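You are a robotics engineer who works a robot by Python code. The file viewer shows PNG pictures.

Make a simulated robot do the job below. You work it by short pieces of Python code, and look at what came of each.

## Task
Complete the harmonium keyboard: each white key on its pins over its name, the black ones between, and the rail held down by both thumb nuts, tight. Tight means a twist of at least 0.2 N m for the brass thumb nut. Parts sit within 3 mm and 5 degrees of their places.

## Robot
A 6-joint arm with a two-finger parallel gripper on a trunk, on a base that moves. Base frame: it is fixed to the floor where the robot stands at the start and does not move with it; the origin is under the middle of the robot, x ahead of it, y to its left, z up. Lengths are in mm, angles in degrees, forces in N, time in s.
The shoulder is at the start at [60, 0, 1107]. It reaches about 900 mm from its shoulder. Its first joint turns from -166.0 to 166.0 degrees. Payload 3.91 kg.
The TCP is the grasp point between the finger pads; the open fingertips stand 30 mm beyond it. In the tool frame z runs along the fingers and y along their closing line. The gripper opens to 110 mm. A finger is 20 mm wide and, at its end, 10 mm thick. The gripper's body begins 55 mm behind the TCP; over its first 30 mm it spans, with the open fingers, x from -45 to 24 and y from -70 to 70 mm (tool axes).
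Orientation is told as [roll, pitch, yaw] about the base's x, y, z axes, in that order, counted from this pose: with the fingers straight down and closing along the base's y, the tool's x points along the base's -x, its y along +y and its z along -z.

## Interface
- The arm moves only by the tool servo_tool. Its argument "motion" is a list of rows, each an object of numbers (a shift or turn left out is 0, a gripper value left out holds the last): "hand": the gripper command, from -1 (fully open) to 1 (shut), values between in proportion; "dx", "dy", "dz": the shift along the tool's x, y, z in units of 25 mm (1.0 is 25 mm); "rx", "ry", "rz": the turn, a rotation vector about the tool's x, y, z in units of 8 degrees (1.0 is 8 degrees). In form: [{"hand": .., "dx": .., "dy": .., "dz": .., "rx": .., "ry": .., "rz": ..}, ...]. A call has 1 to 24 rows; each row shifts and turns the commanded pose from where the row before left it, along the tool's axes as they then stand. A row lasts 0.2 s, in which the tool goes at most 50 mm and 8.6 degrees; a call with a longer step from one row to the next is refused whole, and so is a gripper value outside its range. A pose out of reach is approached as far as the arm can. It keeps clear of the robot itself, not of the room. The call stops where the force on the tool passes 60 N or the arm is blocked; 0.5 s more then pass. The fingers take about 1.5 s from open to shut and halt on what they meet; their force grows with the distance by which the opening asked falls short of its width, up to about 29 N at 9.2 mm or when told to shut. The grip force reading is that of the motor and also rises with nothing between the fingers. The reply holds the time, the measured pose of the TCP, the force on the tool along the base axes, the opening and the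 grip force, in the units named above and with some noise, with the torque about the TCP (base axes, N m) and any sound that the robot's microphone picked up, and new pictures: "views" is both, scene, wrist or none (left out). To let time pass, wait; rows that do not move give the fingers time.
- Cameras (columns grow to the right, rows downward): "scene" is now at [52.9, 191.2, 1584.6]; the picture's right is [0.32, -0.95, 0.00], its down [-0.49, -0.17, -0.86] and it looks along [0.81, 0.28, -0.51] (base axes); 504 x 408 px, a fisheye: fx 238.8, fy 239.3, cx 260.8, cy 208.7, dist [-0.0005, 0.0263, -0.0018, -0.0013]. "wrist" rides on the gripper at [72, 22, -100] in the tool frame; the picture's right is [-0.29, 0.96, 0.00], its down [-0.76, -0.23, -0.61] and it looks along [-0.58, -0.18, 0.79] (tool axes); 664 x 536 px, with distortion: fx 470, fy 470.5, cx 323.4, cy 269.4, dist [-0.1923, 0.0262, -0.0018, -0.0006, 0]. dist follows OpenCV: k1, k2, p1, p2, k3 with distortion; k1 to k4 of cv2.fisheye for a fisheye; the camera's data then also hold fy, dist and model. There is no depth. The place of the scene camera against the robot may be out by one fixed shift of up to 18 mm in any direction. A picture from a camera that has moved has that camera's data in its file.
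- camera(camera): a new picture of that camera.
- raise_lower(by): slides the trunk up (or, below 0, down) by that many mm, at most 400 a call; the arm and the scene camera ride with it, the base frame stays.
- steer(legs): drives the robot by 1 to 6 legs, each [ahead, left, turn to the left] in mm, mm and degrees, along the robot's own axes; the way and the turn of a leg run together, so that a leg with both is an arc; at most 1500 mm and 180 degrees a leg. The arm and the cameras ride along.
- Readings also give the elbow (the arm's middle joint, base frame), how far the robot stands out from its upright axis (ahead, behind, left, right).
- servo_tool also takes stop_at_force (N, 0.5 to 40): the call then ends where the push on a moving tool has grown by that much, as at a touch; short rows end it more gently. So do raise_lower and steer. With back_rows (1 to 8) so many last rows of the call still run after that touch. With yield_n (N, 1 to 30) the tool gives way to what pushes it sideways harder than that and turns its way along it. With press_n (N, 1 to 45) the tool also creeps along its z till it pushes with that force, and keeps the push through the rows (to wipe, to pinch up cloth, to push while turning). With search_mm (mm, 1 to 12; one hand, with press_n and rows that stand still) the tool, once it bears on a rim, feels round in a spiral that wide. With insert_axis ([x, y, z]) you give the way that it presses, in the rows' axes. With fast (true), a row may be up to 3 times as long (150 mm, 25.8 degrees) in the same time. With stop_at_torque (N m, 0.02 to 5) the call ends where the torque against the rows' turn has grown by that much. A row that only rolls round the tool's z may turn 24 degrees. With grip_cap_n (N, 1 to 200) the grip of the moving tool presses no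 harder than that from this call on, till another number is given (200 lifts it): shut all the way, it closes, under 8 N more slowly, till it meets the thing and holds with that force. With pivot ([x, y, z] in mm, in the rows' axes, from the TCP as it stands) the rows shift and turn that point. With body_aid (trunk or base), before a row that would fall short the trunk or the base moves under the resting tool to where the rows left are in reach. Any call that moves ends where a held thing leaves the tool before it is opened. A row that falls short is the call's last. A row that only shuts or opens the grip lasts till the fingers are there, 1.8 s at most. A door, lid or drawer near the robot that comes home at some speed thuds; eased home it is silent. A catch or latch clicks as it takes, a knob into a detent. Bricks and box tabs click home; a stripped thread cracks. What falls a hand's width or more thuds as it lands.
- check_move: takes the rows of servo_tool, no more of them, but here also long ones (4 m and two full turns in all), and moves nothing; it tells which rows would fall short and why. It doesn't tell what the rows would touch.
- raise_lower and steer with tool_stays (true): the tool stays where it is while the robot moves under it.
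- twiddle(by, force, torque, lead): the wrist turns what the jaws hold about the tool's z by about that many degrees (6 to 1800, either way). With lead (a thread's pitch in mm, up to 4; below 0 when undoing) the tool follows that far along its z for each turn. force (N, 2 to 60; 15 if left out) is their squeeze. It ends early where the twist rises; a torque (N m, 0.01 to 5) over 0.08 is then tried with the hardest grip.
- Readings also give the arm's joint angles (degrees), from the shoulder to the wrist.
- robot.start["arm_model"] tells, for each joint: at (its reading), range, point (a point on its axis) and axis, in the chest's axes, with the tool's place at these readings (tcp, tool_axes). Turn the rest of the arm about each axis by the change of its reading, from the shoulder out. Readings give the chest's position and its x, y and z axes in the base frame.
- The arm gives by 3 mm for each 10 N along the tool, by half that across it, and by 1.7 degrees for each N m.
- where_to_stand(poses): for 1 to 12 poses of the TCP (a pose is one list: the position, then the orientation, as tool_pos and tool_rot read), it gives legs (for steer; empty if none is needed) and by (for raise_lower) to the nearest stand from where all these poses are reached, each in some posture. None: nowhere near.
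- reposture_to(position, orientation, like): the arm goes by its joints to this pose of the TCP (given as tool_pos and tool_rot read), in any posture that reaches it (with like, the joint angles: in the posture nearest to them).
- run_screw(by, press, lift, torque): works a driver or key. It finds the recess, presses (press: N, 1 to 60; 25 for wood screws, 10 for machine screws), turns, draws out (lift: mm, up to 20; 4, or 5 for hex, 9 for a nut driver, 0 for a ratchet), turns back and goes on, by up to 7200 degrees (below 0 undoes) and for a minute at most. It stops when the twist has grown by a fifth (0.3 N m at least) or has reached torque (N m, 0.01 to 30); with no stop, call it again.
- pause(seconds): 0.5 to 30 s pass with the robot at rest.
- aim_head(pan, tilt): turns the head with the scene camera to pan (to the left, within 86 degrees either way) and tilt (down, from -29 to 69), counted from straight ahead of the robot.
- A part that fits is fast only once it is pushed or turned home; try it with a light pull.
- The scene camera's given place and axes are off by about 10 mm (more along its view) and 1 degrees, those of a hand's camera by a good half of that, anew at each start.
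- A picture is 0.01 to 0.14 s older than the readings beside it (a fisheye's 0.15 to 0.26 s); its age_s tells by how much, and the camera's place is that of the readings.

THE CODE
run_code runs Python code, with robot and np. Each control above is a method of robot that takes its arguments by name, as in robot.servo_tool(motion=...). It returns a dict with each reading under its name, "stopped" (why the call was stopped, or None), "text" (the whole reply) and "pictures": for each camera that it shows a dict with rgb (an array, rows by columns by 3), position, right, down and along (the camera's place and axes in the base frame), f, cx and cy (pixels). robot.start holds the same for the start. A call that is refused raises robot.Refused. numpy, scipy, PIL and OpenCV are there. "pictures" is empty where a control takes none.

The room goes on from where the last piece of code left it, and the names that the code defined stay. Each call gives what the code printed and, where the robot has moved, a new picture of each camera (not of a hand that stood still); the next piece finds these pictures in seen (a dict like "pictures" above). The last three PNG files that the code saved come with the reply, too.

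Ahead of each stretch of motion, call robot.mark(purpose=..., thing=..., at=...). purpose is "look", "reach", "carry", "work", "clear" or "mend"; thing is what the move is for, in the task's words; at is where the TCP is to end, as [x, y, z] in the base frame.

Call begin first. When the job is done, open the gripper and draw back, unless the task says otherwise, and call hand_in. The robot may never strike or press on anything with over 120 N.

Request:
begin()

```text
The code runs in /workdir/runs/start0.
t: 0.0
tool_pos: [433.0, -160.1, 1133.0]
tool_rot: [0.0, 0.0, 0.0]
ft_force: [-0.3, 0.1, -0.3]
wrist_torque: [0.02, 0.03, 0.0]
finger_gap: 110.0
grasp_force: 0.1
joint angles: [23.3, 19.3, 0.0, 86.8, 0.0, 73.9, -23.3]
elbow: [145.0, -37.4, 1461.8]
trunk travel left (down, up): [-547.0, 43.0]
robot x, y, heading: [-2.0, 3.5, 0.2]
stands out: [485.0, 296.0, 296.0, 296.0]
chest position: [1.1, 0.4, 1105.2]
chest axes: [[1.0, 0.0, -0.0005], [0.0, 1.0, -0.0001], [0.0005, 0.0001, 1.0]]
head pan, tilt: [18.8, 30.8]
at 0 s; pictures: scene, wrist
```

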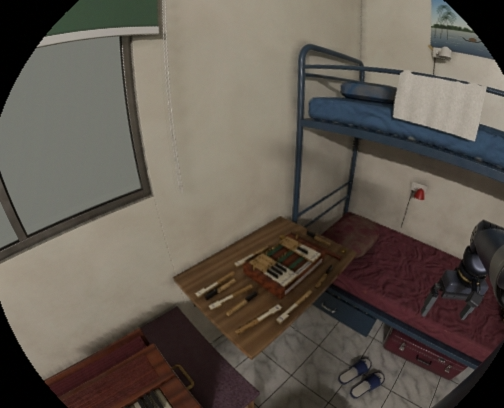

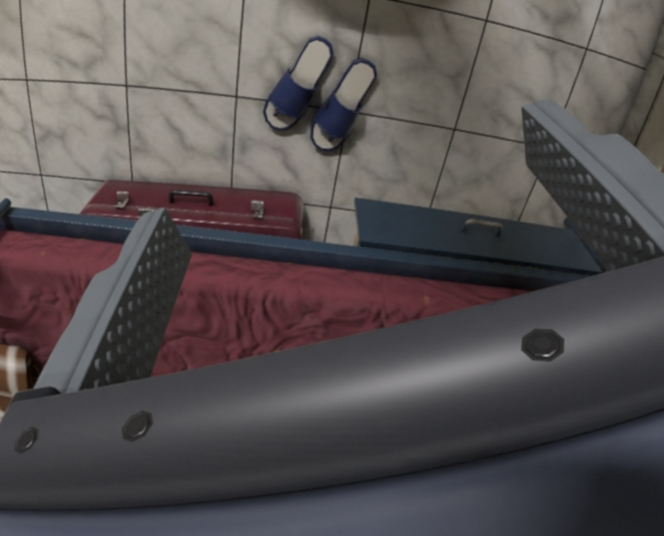

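```python
import numpy as np, cv2, json
from PIL import Image
s=robot.start
for k,v in s.items():
    if k not in ('pictures',): print(k, v if k!='text' else '')
for c,p in s['pictures'].items():
    print(c,{k:(v if k!='rgb' else v.shape) for k,v in p.items()})
im=Image.fromarray(s['pictures']['scene']['rgb'])
im.crop((160,200,380,370)).resize((1320,1020),Image.BICUBIC).save('a.png')
```

```text
stopped None
text 
t 0.0
tool_pos [433.0, -160.1, 1133.0]
tool_rot [0.0, 0.0, 0.0]
ft_force [-0.3, 0.1, -0.3]
wrist_torque [0.02, 0.03, 0.0]
finger_gap 110.0
grasp_force 0.1
joint angles [23.3, 19.3, 0.0, 86.8, 0.0, 73.9, -23.3]
elbow [145.0, -37.4, 1461.8]
trunk travel left (down, up) [-547.0, 43.0]
robot x, y, heading [-2.0, 3.5, 0.2]
stands out [485.0, 296.0, 296.0, 296.0]
chest position [1.1, 0.4, 1105.2]
chest axes [[1.0, 0.0, -0.0005], [0.0, 1.0, -0.0001], [0.0005, 0.0001, 1.0]]
head pan, tilt [18.8, 30.8]
arm_model {'at': [23.29, 19.3, 0.0, 86.76, 0.0, 73.93, -23.28], 'range': [[-164.0, 164.0], [-84.0, 118.0], [0.0, 0.0], [2.0, 152.0], [-164.0, 164.0], [-115.0, 115.0], [-172.0, 172.0]], 'point': [[59.6, -0.1, -165.4], [59.5, -0.2, 0.2], [92.6, -14.4, 103.3], [143.8, -36.6, 353.7], [231.1, -74.1, 295.1], [432.8, -161.0, 232.0], [432.9, -160.9, 162.0]], 'axis': [[0.0005, 0.0001, -1.0], [0.3954, 0.9185, 0.0003], [0.0, 0.0, 0.0], [0.3954, 0.9185, 0.0003], [0.8828, -0.3799, -0.2763], [0.3954, 0.9185, 0.0003], [0.0005, 0.0001, -1.0]], 'slides': [False, False, False, False, False, False, False], 'tcp': [432.9, -160.9, 27.0], 'tool_axes': [[-1.0, 0.0001, -0.0005], [0.0001, 1.0, 0.0001], [0.0005, 0.0001, -1.0]]}
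scene {'position': array([  52.9,  191.2, 1584.6]), 'right': array([ 0.3222, -0.9467,  0.    ]), 'down': array([-0.4851, -0.1651, -0.8588]), 'along': array([ 0.813 ,  0.2767, -0.5124]), 'f': 238.8, 'cx': 260.8, 'cy': 208.7, 'fy': 239.3, 'dist': array([-0.0005,  0.0263, -0.0018, -0.0013]), 'model': 'fisheye', 'age_s': 0.187, 'rgb': (408, 504, 3)}
wrist {'position': array([ 363.9, -139. , 1234.6]), 'right': array([ 0.2888,  0.9574, -0.0023]), 'down': array([ 0.7611, -0.2282,  0.6072]), 'along': array([ 0.5808, -0.1771, -0.7945]), 'f': 470.0, 'cx': 323.4, 'cy': 269.4, 'fy': 470.5, 'dist': array([-0.1923,  0.0262, -0.0018, -0.0006,  0.    ]), 'model': 'radial', 'age_s': 0.039, 'rgb': (536, 664, 3)}
at 0 s; pictures: a.png
```

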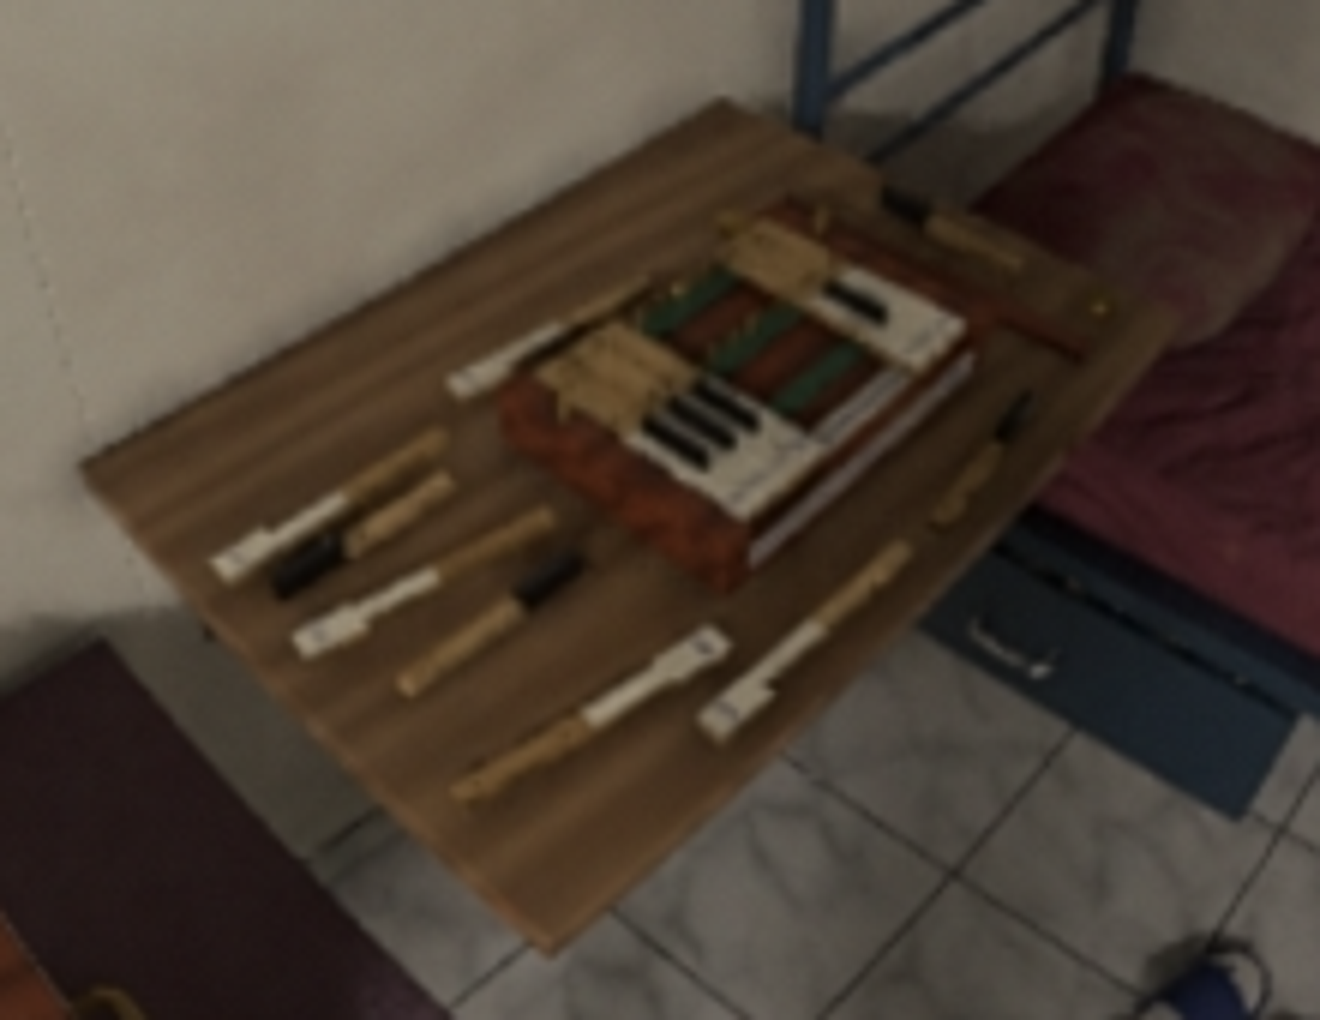

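```python
from scipy.spatial.transform import Rotation as Rot
def rays(p,uv):
    uv=np.atleast_2d(np.array(uv,float))
    K=np.array([[p['f'],0,p['cx']],[0,p['fy'],p['cy']],[0,0,1]])
    if p['model']=='fisheye':
        x=(uv[:,0]-p['cx'])/p['f']; y=(uv[:,1]-p['cy'])/p['fy']
        td=np.hypot(x,y); t=td.copy(); k=p['dist']
        for i in range(20):
            t=td/(1+k[0]*t**2+k[1]*t**4+k[2]*t**6+k[3]*t**8)
        s_=np.sin(t)/np.maximum(td,1e-9)
        d=np.c_[x*s_,y*s_,np.cos(t)]
    else:
        n=cv2.undistortPointsIter(uv.reshape(-1,1,2),K,np.array(p['dist'],float),None,None,(3,50,1e-9)).reshape(-1,2)
        d=np.c_[n,np.ones(len(n))]
    R=np.array([p['right'],p['down'],p['along']])
    d=d@R
    return d/np.linalg.norm(d,axis=1,keepdims=True)
def onz(p,uv,z):
    d=rays(p,uv); o=np.array(p['position'])
    return o+d*((z-o[2])/d[:,2])[:,None]
def proj(p,P):
    P=np.atleast_2d(np.array(P,float))
    R=np.array([p['right'],p['down'],p['along']])
    c=(P-np.array(p['position']))@R.T
    k=p['dist']
    if p['model']=='fisheye':
        r=np.hypot(c[:,0],c[:,1]); t=np.arctan2(r,c[:,2])
        td=t*(1+k[0]*t**2+k[1]*t**4+k[2]*t**6+k[3]*t**8)
        s_=td/np.maximum(r,1e-9)
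        return np.c_[p['cx']+p['f']*c[:,0]*s_,p['cy']+p['fy']*c[:,1]*s_]
    x=c[:,0]/c[:,2]; y=c[:,1]/c[:,2]; r2=x*x+y*y
    g=1+k[0]*r2+k[1]*r2*r2
    xd=x*g+2*k[2]*x*y+k[3]*(r2+2*x*x); yd=y*g+k[2]*(r2+2*y*y)+2*k[3]*x*y
    out=np.c_[p['cx']+p['f']*xd,p['cy']+p['fy']*yd]
    out[(c[:,2]<=0)|(r2>2.0)]=-1e4
    return out
p0=s['pictures']['scene']
c=np.array([(82,468),(722,97),(1182,318),(550,950)])/6+[160,200]
for z in (700,750,800): 
    P=onz(p0,c,z); print(z,P.round(0), [np.linalg.norm(P[i]-P[i-1]).round() for i in range(4)])
print('floor',onz(p0,[(340,380),(360,395),(385,350),(450,380),(258,390),(178,307),(140,325),(320,305),(378,337)],0).round())
print(onz(p0,np.array([(500,400),(745,560),(975,330),(790,205)])/6+[160,200],790).round())
```

```text
700 [[ 659.  868.  700.]
 [1405.  509.  700.]
 [1162.  -21.  700.]
 [ 405.  348.  700.]] [np.float64(579.0), np.float64(828.0), np.float64(584.0), np.float64(842.0)]
750 [[ 625.  830.  750.]
 [1329.  491.  750.]
 [1099.   -9.  750.]
 [ 385.  339.  750.]] [np.float64(547.0), np.float64(781.0), np.float64(551.0), np.float64(794.0)]
800 [[ 591.  792.  800.]
 [1252.  473.  800.]
 [1037.    3.  800.]
 [ 365.  330.  800.]] [np.float64(514.0), np.float64(734.0), np.float64(518.0), np.float64(747.0)]
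floor [[ 682. -138.    0.]
 [ 597. -286.    0.]
 [ 967. -449.    0.]
 [ 759. -986.    0.]
 [ 480.  355.    0.]
 [ 876. 1183.    0.]
 [ 581. 1371.    0.]
 [1284.  104.    0.]
 [1074. -392.    0.]]
[[ 786.  527.  790.]
 [ 691.  305.  790.]
 [ 984.  180.  790.]
 [1108.  369.  790.]]
at 0 s; pictures: none, as the robot has not moved
```

```python
A=np.radians(-26.0)
U=np.array([np.cos(A),np.sin(A),0]); V=np.array([-np.sin(A),np.cos(A),0]); Z=np.array([0,0,1.])
def W(u,v,z): return U*u+V*v+Z*z
def T(P): P=np.array(P,float); return np.stack([P@U,P@V,P[...,2]],-1)
def avgpic(cam,n=4):
    ps=[robot.camera(camera=cam)['pictures'][cam] for i in range(n)]
    p=dict(ps[-1]); p['rgb']=np.mean([q['rgb'].astype(np.float32) for q in ps],0)
    for k in ('position','right','down','along'): p[k]=np.mean([q[k] for q in ps],0)
    return p
def rect(p,u0,u1,v0,v1,z,sc,grid=50,gain=1.0,gamma=1.0):
    us=np.arange(u0,u1,1/sc); vs=np.arange(v1,v0,-1/sc)
    uu,vv=np.meshgrid(us,vs)
    P=uu.reshape(-1,1)*U+vv.reshape(-1,1)*V+Z*z
    q=proj(p,P).astype(np.float32).reshape(uu.shape+(2,))
    im=cv2.remap(p['rgb'].astype(np.float32),q[...,0],q[...,1],cv2.INTER_CUBIC)
    im=(255*(np.clip(im*gain,0,255)/255)**gamma).astype(np.uint8).copy()
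    if grid:
        for u in np.arange(np.ceil(u0/grid)*grid,u1,grid):
            x=int(round((u-u0)*sc)); cv2.putText(im,str(int(u)),(x+2,12),0,0.4,(255,255,0),1); cv2.line(im,(x,0),(x,8),(255,255,0))
            for v in np.arange(np.ceil(v0/grid)*grid,v1,grid):
                y=int(round((v1-v)*sc)); cv2.drawMarker(im,(x,y),(0,255,255),0,5,1)
        for v in np.arange(np.ceil(v0/grid)*grid,v1,grid):
            y=int(round((v1-v)*sc)); cv2.putText(im,str(int(v)),(2,y-2),0,0.4,(255,255,0),1)
    return im
def save(im,n): Image.fromarray(np.clip(im,0,255).astype(np.uint8)).save(n)
S0=avgpic('scene',8); W0=avgpic('wrist',2)
save(rect(S0,150,1050,420,1080,750,1.5,gain=1.5),'a.png')
save(np.hstack([rect(S0,-400,1400,-600,1200,0,0.45,grid=200,gain=1.5),rect(W0,-400,1400,-600,1200,0,0.45,grid=200)]),'b.png')
```

```text
at 0 s; pictures: a.png, b.png
```

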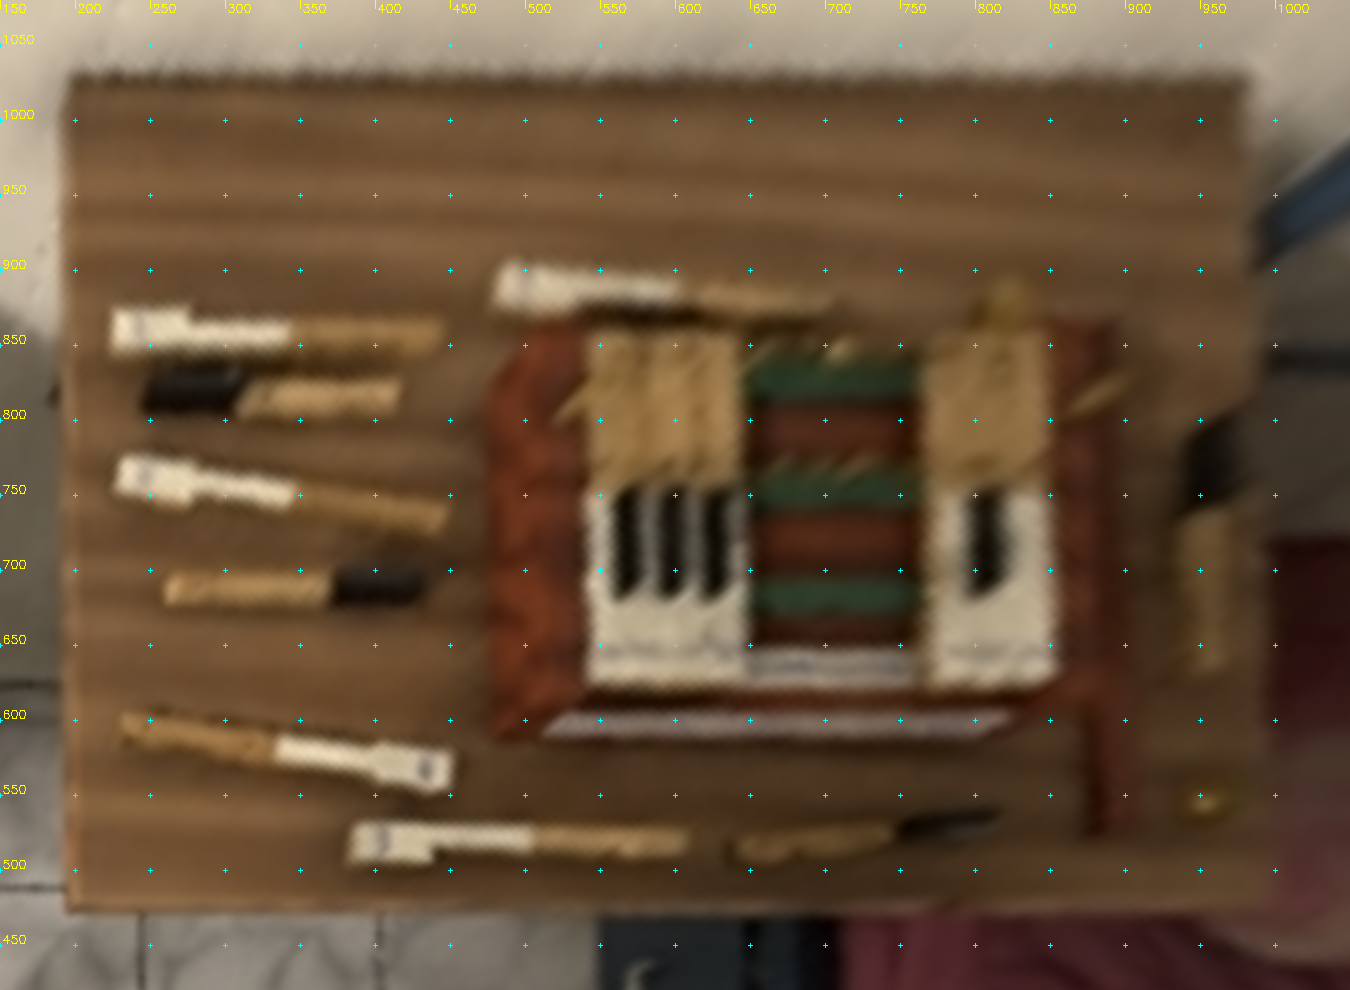

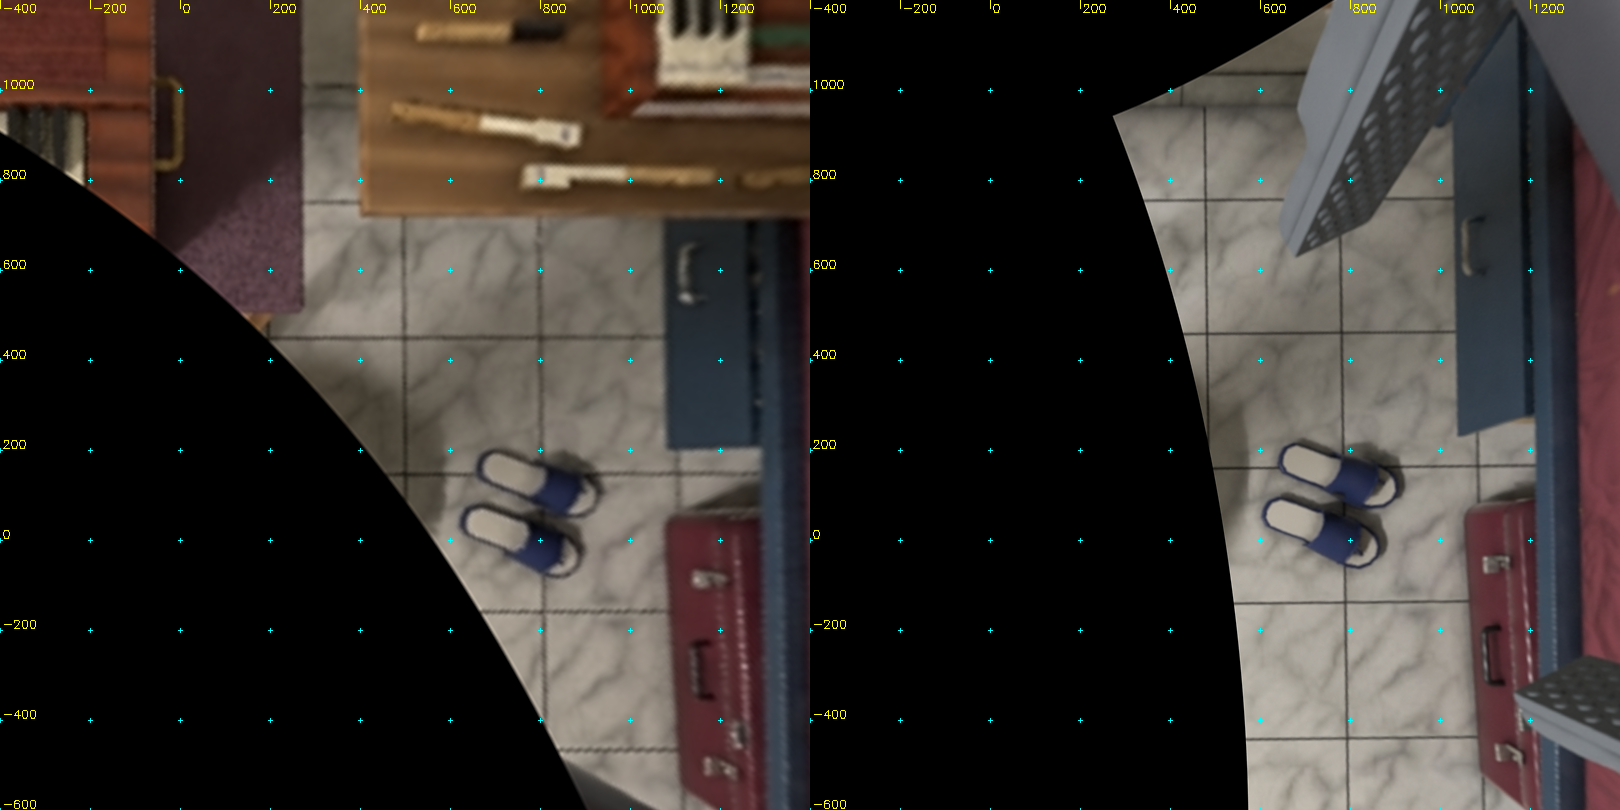

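```python
robot.mark(purpose="look",thing="floor before the table",at=s['tool_pos'])
r=robot.aim_head(pan=35,tilt=60)
print(r['text'])
S1=avgpic('scene',8)
print({k:v for k,v in S1.items() if k!='rgb'})
save(cv2.resize(S1['rgb']*1.4,None,fx=2.5,fy=2.5,interpolation=cv2.INTER_CUBIC),'a.png')
save(rect(S1,-600,1200,-600,1200,0,0.6,grid=200,gain=1.5),'b.png')
```

```text
t: 1.3
tool_pos: [433.0, -160.1, 1133.0]
tool_rot: [0.0, 0.0, 0.0]
ft_force: [0.4, -0.5, 0.3]
wrist_torque: [0.01, 0.01, 0.04]
finger_gap: 110.0
grasp_force: 0.0
joint angles: [23.3, 19.3, 0.0, 86.8, 0.0, 73.9, -23.3]
elbow: [145.0, -37.4, 1461.8]
trunk travel left (down, up): [-547.0, 43.0]
robot x, y, heading: [-2.0, 3.5, 0.2]
stands out: [485.0, 296.0, 296.0, 296.0]
chest position: [1.1, 0.4, 1105.2]
chest axes: [[1.0, 0.0, -0.0005], [0.0, 1.0, -0.0001], [0.0005, 0.0001, 1.0]]
head pan, tilt: [34.9, 59.9]
{'position': array([   9.1,  200.7, 1532.3]), 'right': array([ 5.717e-01, -8.205e-01, -1.000e-04]), 'down': array([-0.7099, -0.4946, -0.5014]), 'along': array([ 0.4113,  0.2868, -0.8652]), 'f': 238.8, 'cx': 260.8, 'cy': 208.7, 'fy': 239.3, 'dist': array([-0.0005,  0.0263, -0.0018, -0.0013]), 'model': 'fisheye', 'age_s': 0.2}
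at 1 s; pictures: scene, wrist, a.png, b.png
```

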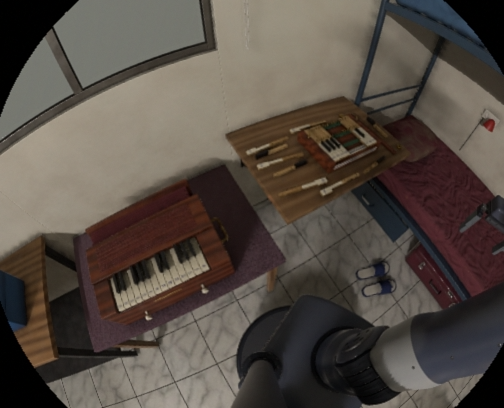

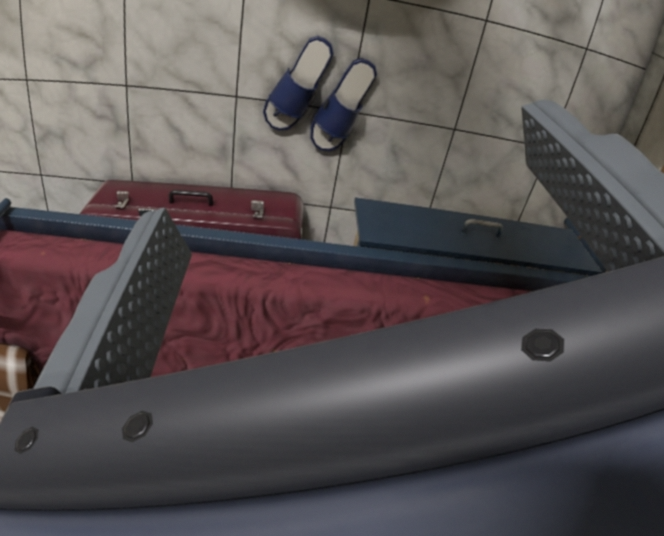

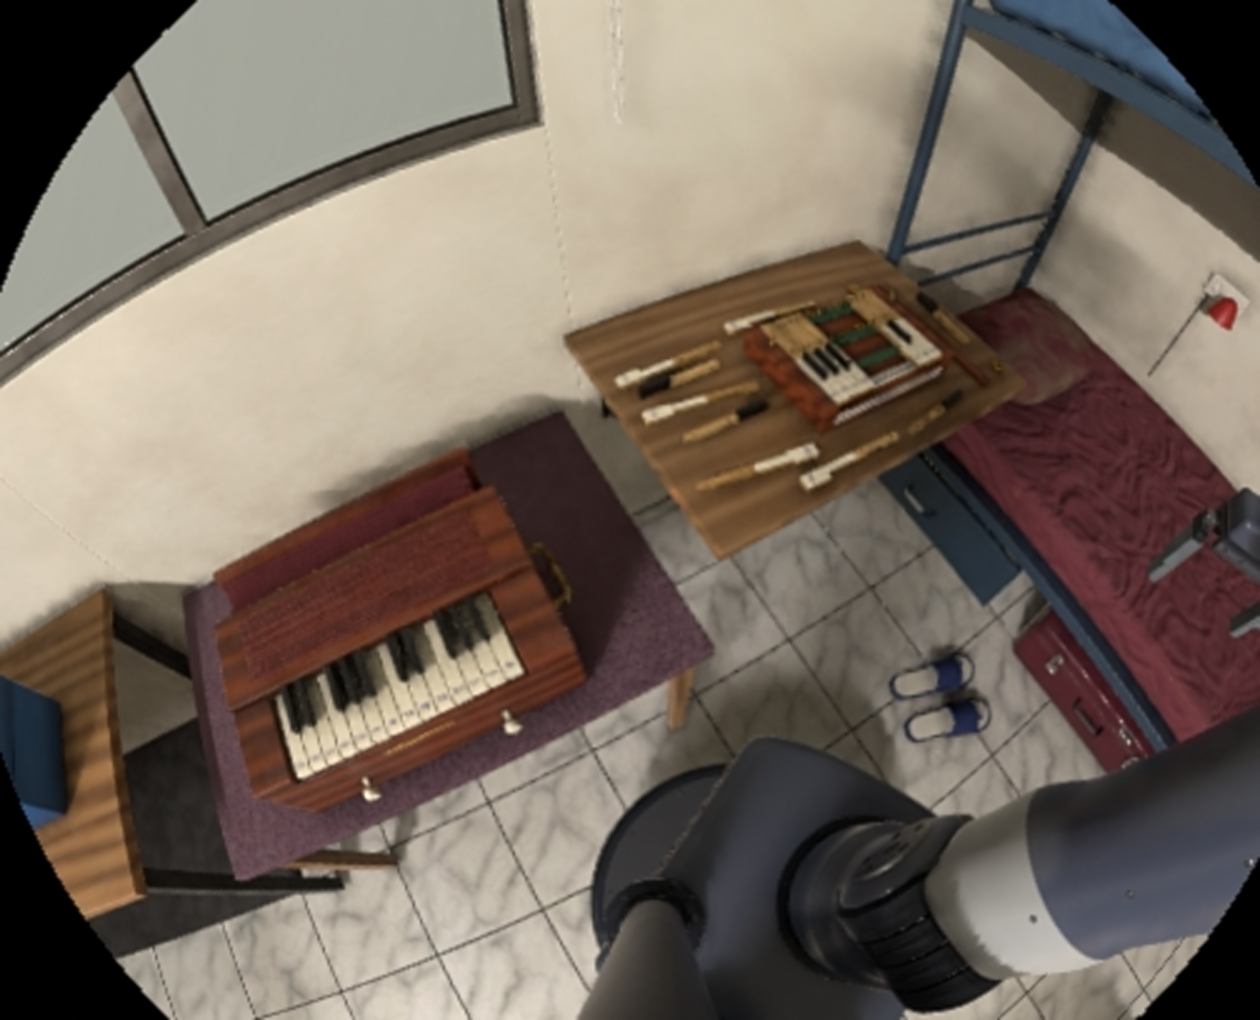

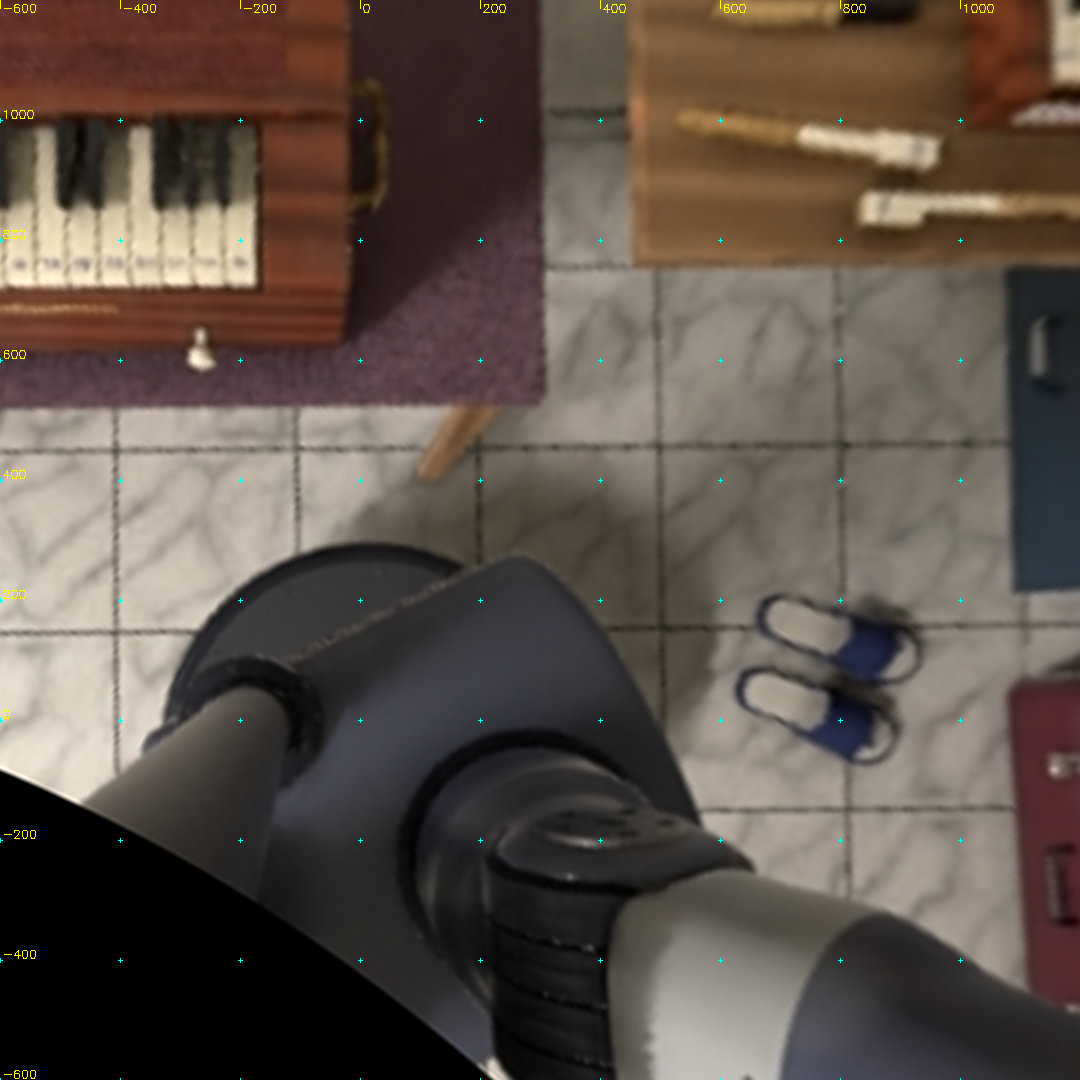

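```python
def stand(poses):
    r=robot.where_to_stand(poses=[list(map(float,np.r_[W(*p[:3]),0,0,p[3]])) for p in poses])
    return r
for name,ps in dict(stud=[(865,790,860,30)],far=[(865,790,860,30),(820,880,770,30),(950,700,770,60),(950,545,770,30)],
    allp=[(865,790,860,30),(820,880,770,30),(950,700,770,60),(950,545,770,30),(330,860,770,-26),(330,580,770,-26),(600,885,770,-26)],
    vfar=[(950,1000,800,30)],vfar2=[(1100,900,800,30)]).items():
    r=stand(ps); print(name,{k:v for k,v in r.items() if k not in('pictures',)})
save(np.hstack([rect(S1,0,1000,-200,700,0,0.9,grid=100,gain=1.5),rect(W0,500,1100,-200,700,0,0.9,grid=100)]),'b.png')
```

```text
stud {'stopped': None, 'text': 'legs: [[675.0, 225.0, 0.0], [0.0, 0.0, 90.0]]\nby: -300.0', 'legs': [[675.0, 225.0, 0.0], [0.0, 0.0, 90.0]], 'by': -300.0}
far {'stopped': None, 'text': 'legs: [[675.0, 225.0, 0.0], [0.0, 0.0, 90.0]]\nby: -300.0', 'legs': [[675.0, 225.0, 0.0], [0.0, 0.0, 90.0]], 'by': -300.0}
allp {'stopped': None, 'text': 'legs: [[675.0, 225.0, 0.0], [0.0, 0.0, 90.0]]\nby: -300.0', 'legs': [[675.0, 225.0, 0.0], [0.0, 0.0, 90.0]], 'by': -300.0}
vfar {'stopped': None, 'text': 'legs: [[1200.0, 1125.0, 0.0], [0.0, 0.0, -30.0]]\nby: -100.0', 'legs': [[1200.0, 1125.0, 0.0], [0.0, 0.0, -30.0]], 'by': -100.0}
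vfar2 {'stopped': None, 'text': 'legs: None\nby: None', 'legs': None, 'by': None}
at 1 s; pictures: scene, wrist, b.png
```

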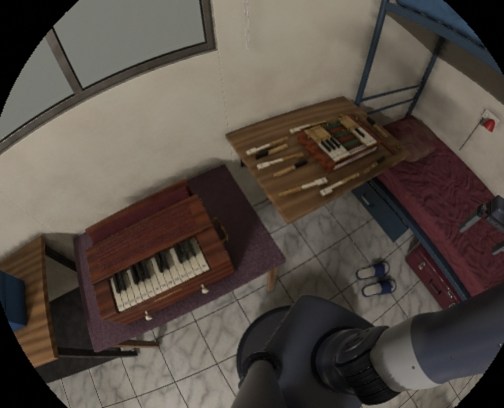

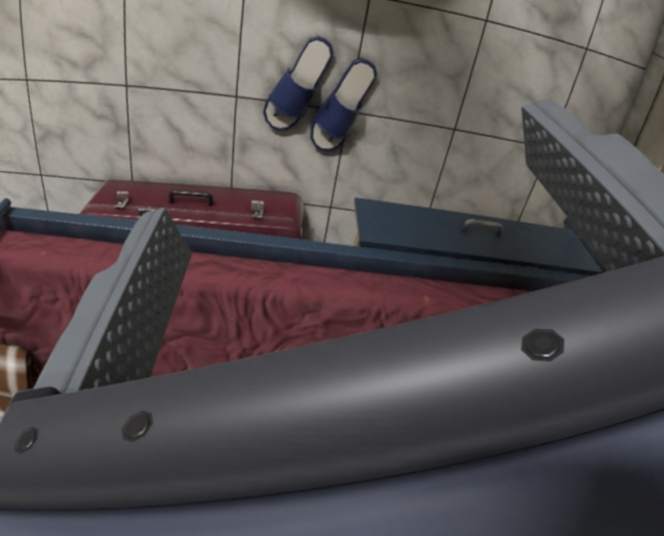

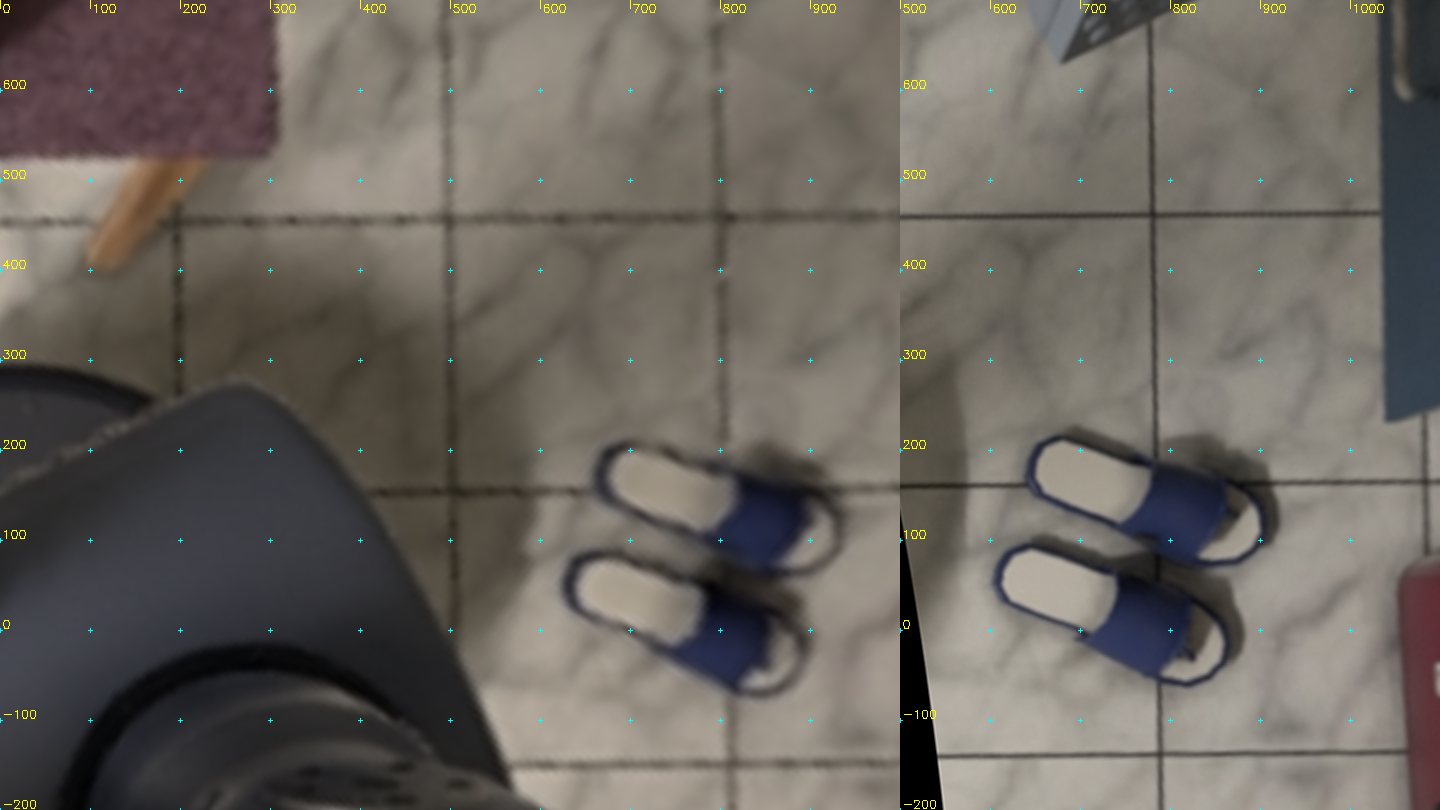

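```python
def show(ps):
    r=stand(ps)
    if r['legs'] is None: return None
    if len(r['legs'])==0: return ('here',r['by'])
    l=np.array(r['legs']).sum(0)
    return (T([l[0],l[1],0])[:2].round(), l[2], r['by'])
for p in [(330,580,770,-26),(330,860,770,-26),(520,790,860,30),(600,885,770,-26),(700,700,830,60),(720,520,770,0),(950,545,770,0),(950,700,770,60),(865,790,860,30)]:
    print(p,show([p]))
print(show([(330,860,770,-26),(700,700,830,60)]))
```

```text
(330, 580, 770, -26) (array([ 35., 100.]), np.float64(0.0), 0.0)
(330, 860, 770, -26) (array([508., 498.]), np.float64(90.0), -300.0)
(520, 790, 860, 30) (array([270., 132.]), np.float64(0.0), 0.0)
(600, 885, 770, -26) (array([508., 498.]), np.float64(90.0), -300.0)
(700, 700, 830, 60) (array([270., 132.]), np.float64(0.0), -100.0)
(720, 520, 770, 0) (array([270., 132.]), np.float64(0.0), 0.0)
(950, 545, 770, 0) (array([508., 498.]), np.float64(90.0), -300.0)
(950, 700, 770, 60) (array([508., 498.]), np.float64(90.0), -300.0)
(865, 790, 860, 30) (array([508., 498.]), np.float64(90.0), -300.0)
(array([508., 498.]), np.float64(90.0), -300.0)
at 1 s; pictures: scene, wrist
```

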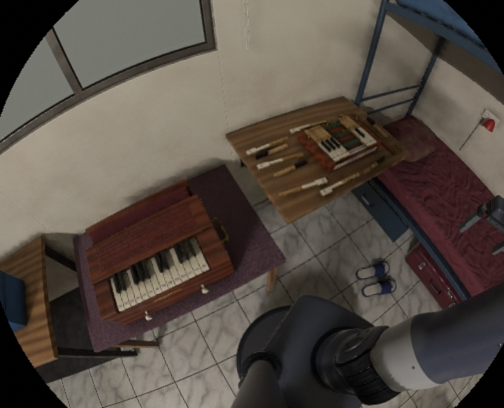

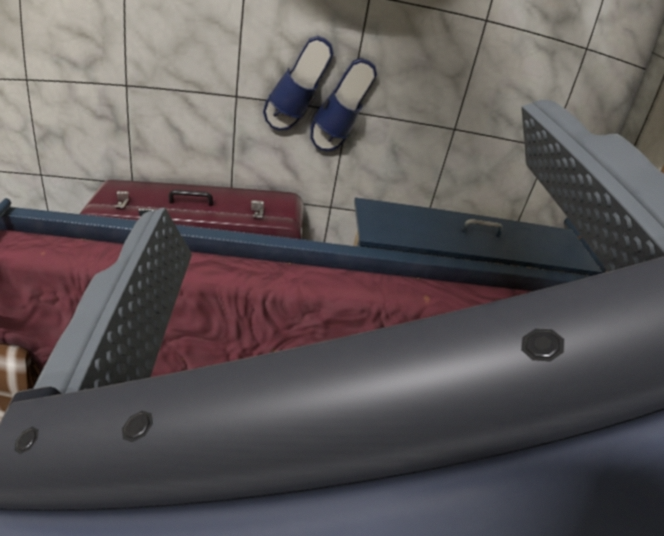

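```python
from scipy.optimize import least_squares
from scipy.ndimage import map_coordinates, gaussian_filter1d
def samp(p,P):
    q=proj(p,P); g=p['rgb'].mean(2)
    return map_coordinates(g,[q[:,1],q[:,0]],order=3,mode='nearest')
def linepts(p,ax,c,a,b,step=50):
    out=[]
    for t in np.arange(a+15,b-15,step):
        off=np.arange(-22,22.1,0.5); pr=np.zeros(len(off))
        for dt in np.arange(-15,16,5):
            P=np.array([W(c+o,t+dt,0) if ax=='u' else W(t+dt,c+o,0) for o in off]); pr+=samp(p,P)
        pr=gaussian_filter1d(pr,3)-gaussian_filter1d(pr,20); o=off[np.argmin(pr)]
        out.append(proj(p,W(c+o,t,0) if ax=='u' else W(t,c+o,0))[0])
    return out
segs=dict(S1=[('u',-405,-50,430),('u',-103,300,430),('u',197,290,440),('u',500,50,740),('u',803,230,740),('u',808,-250,-100),('v',452,-590,80),('v',458,220,1060),('v',147,-590,-300),('v',155,430,640),('v',157,950,1200),('v',-147,620,1060),('v',755,320,440)],
 S0=[('u',498,200,700),('u',800,230,700),('u',810,-380,-100),('v',452,230,1060),('v',150,480,640),('v',148,950,1270),('v',-157,700,1060),('v',-465,870,1080)],
 W0=[('u',480,300,930),('u',780,250,700),('u',790,-580,-90),('v',758,380,620),('v',462,450,1020),('v',162,520,620),('v',165,940,1190),('v',-138,560,1040),('v',-440,590,1050)])
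pics=dict(S0=S0,S1=S1,W0=W0)
obs=[]
for n,L in segs.items():
    for ax,c_,a,b in L:
        k=round((c_-(197 if ax=='u' else 155))/301)
        obs.append((n,ax,k,np.array(linepts(pics[n],ax,c_,a,b))))
def corr(p,x):
    R=np.array([p['right'],p['down'],p['along']]).T
    u_,_,vt=np.linalg.svd(R); R=u_@vt
    q=dict(p); q['position']=np.array(p['position'])+R@x[3:6]
    R2=R@Rot.from_rotvec(np.radians(x[:3])).as_matrix()
    q['right'],q['down'],q['along']=R2.T
    return q
def res(x):
    r=[]
    a=np.radians(x[12]); u=np.array([np.cos(a),np.sin(a),0]); v=np.array([-np.sin(a),np.cos(a),0])
    pc={n:corr(pics[n],x[6:12] if n=='W0' else x[:6]) for n in pics}
    for n in('S0','S1'): pc[n]['position']=pc[n]['position']+x[16:19]
    for n,ax,k,q in obs:
        P=onz(pc[n],q,0)
        r+=list(((P@u-x[13]) if ax=='u' else (P@v-x[14]))-k*x[15])
    r=np.array(r)/1.5
    return np.r_[r,x[:3]/0.7,x[3:6]/6,x[6:9]/0.4,x[9:12]/3.5,(x[15]-300)/3,x[16:19]/7]
x0=np.r_[np.zeros(12),-26,197,155,300,0,0,0]
o=least_squares(res,x0,loss='soft_l1'); xf=o.x; print(xf.round(2), np.median(np.abs(o.fun))*1.5)
print(np.sqrt(np.diag(np.linalg.inv(o.jac.T@o.jac))).round(2))
def cs(p):
    q=corr(p,xf[:6]); q['position']=q['position']+xf[16:19]; return q
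a=rect(cs(S1),0,300,300,600,0,2.4,grid=50,gain=1.8); b=rect(corr(W0,xf[6:12]),550,850,-50,250,0,2.4,grid=50)
save(np.hstack([a,b]),'b.png')
```

```text
[ 9.9000e-01 -3.5000e-01  5.8000e-01  1.0600e+00  1.0320e+01 -9.9200e+00
 -3.2000e-01  1.7000e-01  7.2000e-01 -7.2000e-01  1.0000e+00 -1.3800e+00
 -2.5890e+01  1.9002e+02  1.7091e+02  3.0113e+02  8.7000e-01  2.8800e+00
 -1.4420e+01] 0.2985670480583167
[0.1  0.08 0.12 5.1  5.06 2.83 0.21 0.12 0.12 3.4  3.57 3.54 0.12 5.09
 4.66 0.95 5.21 5.57 5.82]
at 1 s; pictures: b.png
```

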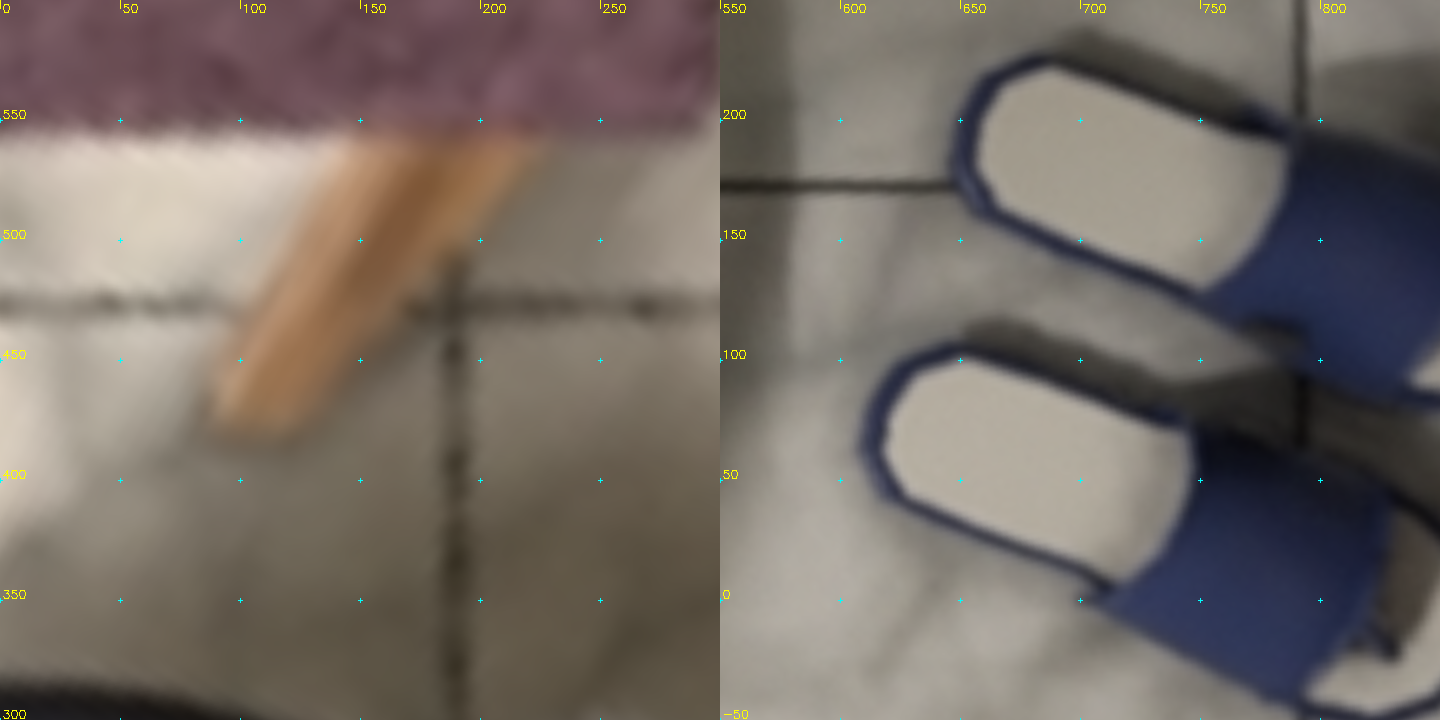

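```python
robot.mark(purpose="reach",thing="stand before the harmonium keyboard",at=[820,80,1133])
r=robot.steer(legs=[[223,-95,28]])
print(r['text'])
def basepos(n=6):
    a=np.array([robot.camera(camera='scene')['robot x, y, heading'] for i in range(n)]); return a.mean(0),a.std(0)
rr=robot.camera(camera='scene'); print(rr.keys())
```

```text
t: 3.2
tool_pos: [694.5, 26.3, 1134.6]
tool_rot: [-0.1, -0.1, 28.2]
ft_force: [-0.4, -0.2, 0.8]
wrist_torque: [0.02, -0.01, 0.01]
finger_gap: 110.0
grasp_force: 0.1
joint angles: [23.3, 19.2, 0.0, 86.8, 0.0, 74.0, -23.3]
elbow: [379.9, -1.1, 1461.5]
trunk travel left (down, up): [-547.0, 43.0]
robot x, y, heading: [238.0, -37.3, 28.1]
stands out: [483.0, 296.0, 296.0, 296.0]
chest position: [236.0, -36.2, 1106.9]
chest axes: [[0.8812, 0.4727, 0.0001], [-0.4727, 0.8812, -0.0004], [-0.0003, 0.0003, 1.0]]
head pan, tilt: [34.9, 59.9]
dict_keys(['stopped', 'text', 'taken', 'pictures'])
at 3 s; pictures: scene, wrist
```

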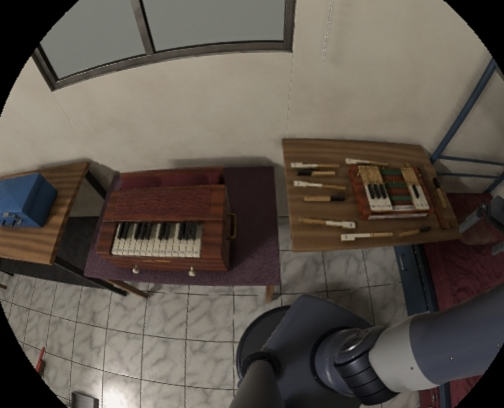

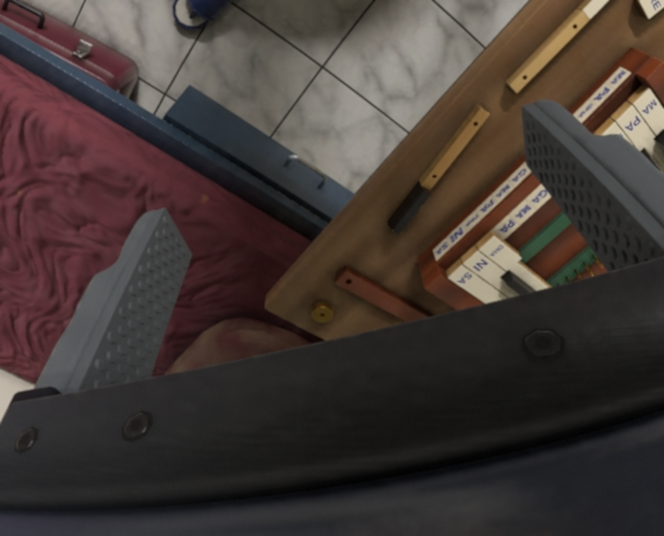

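```python
S2=avgpic('scene',8); W1=avgpic('wrist',4)
def cw(p): return corr(p,xf[6:12])
save(rect(cs(S2),-200,900,-250,750,0,1.0,grid=100,gain=1.5),'b.png')
save(cv2.resize(W1['rgb'][0:380,250:664]*1.3,None,fx=3,fy=3,interpolation=cv2.INTER_CUBIC),'a.png')
save(np.vstack([rect(cs(S2),150,1050,450,1050,750,1.2,gain=1.5),rect(cw(W1),150,1050,450,800,750,1.2,gain=1.3)]),'c.png')
```

```text
at 3 s; pictures: b.png, a.png, c.png
```

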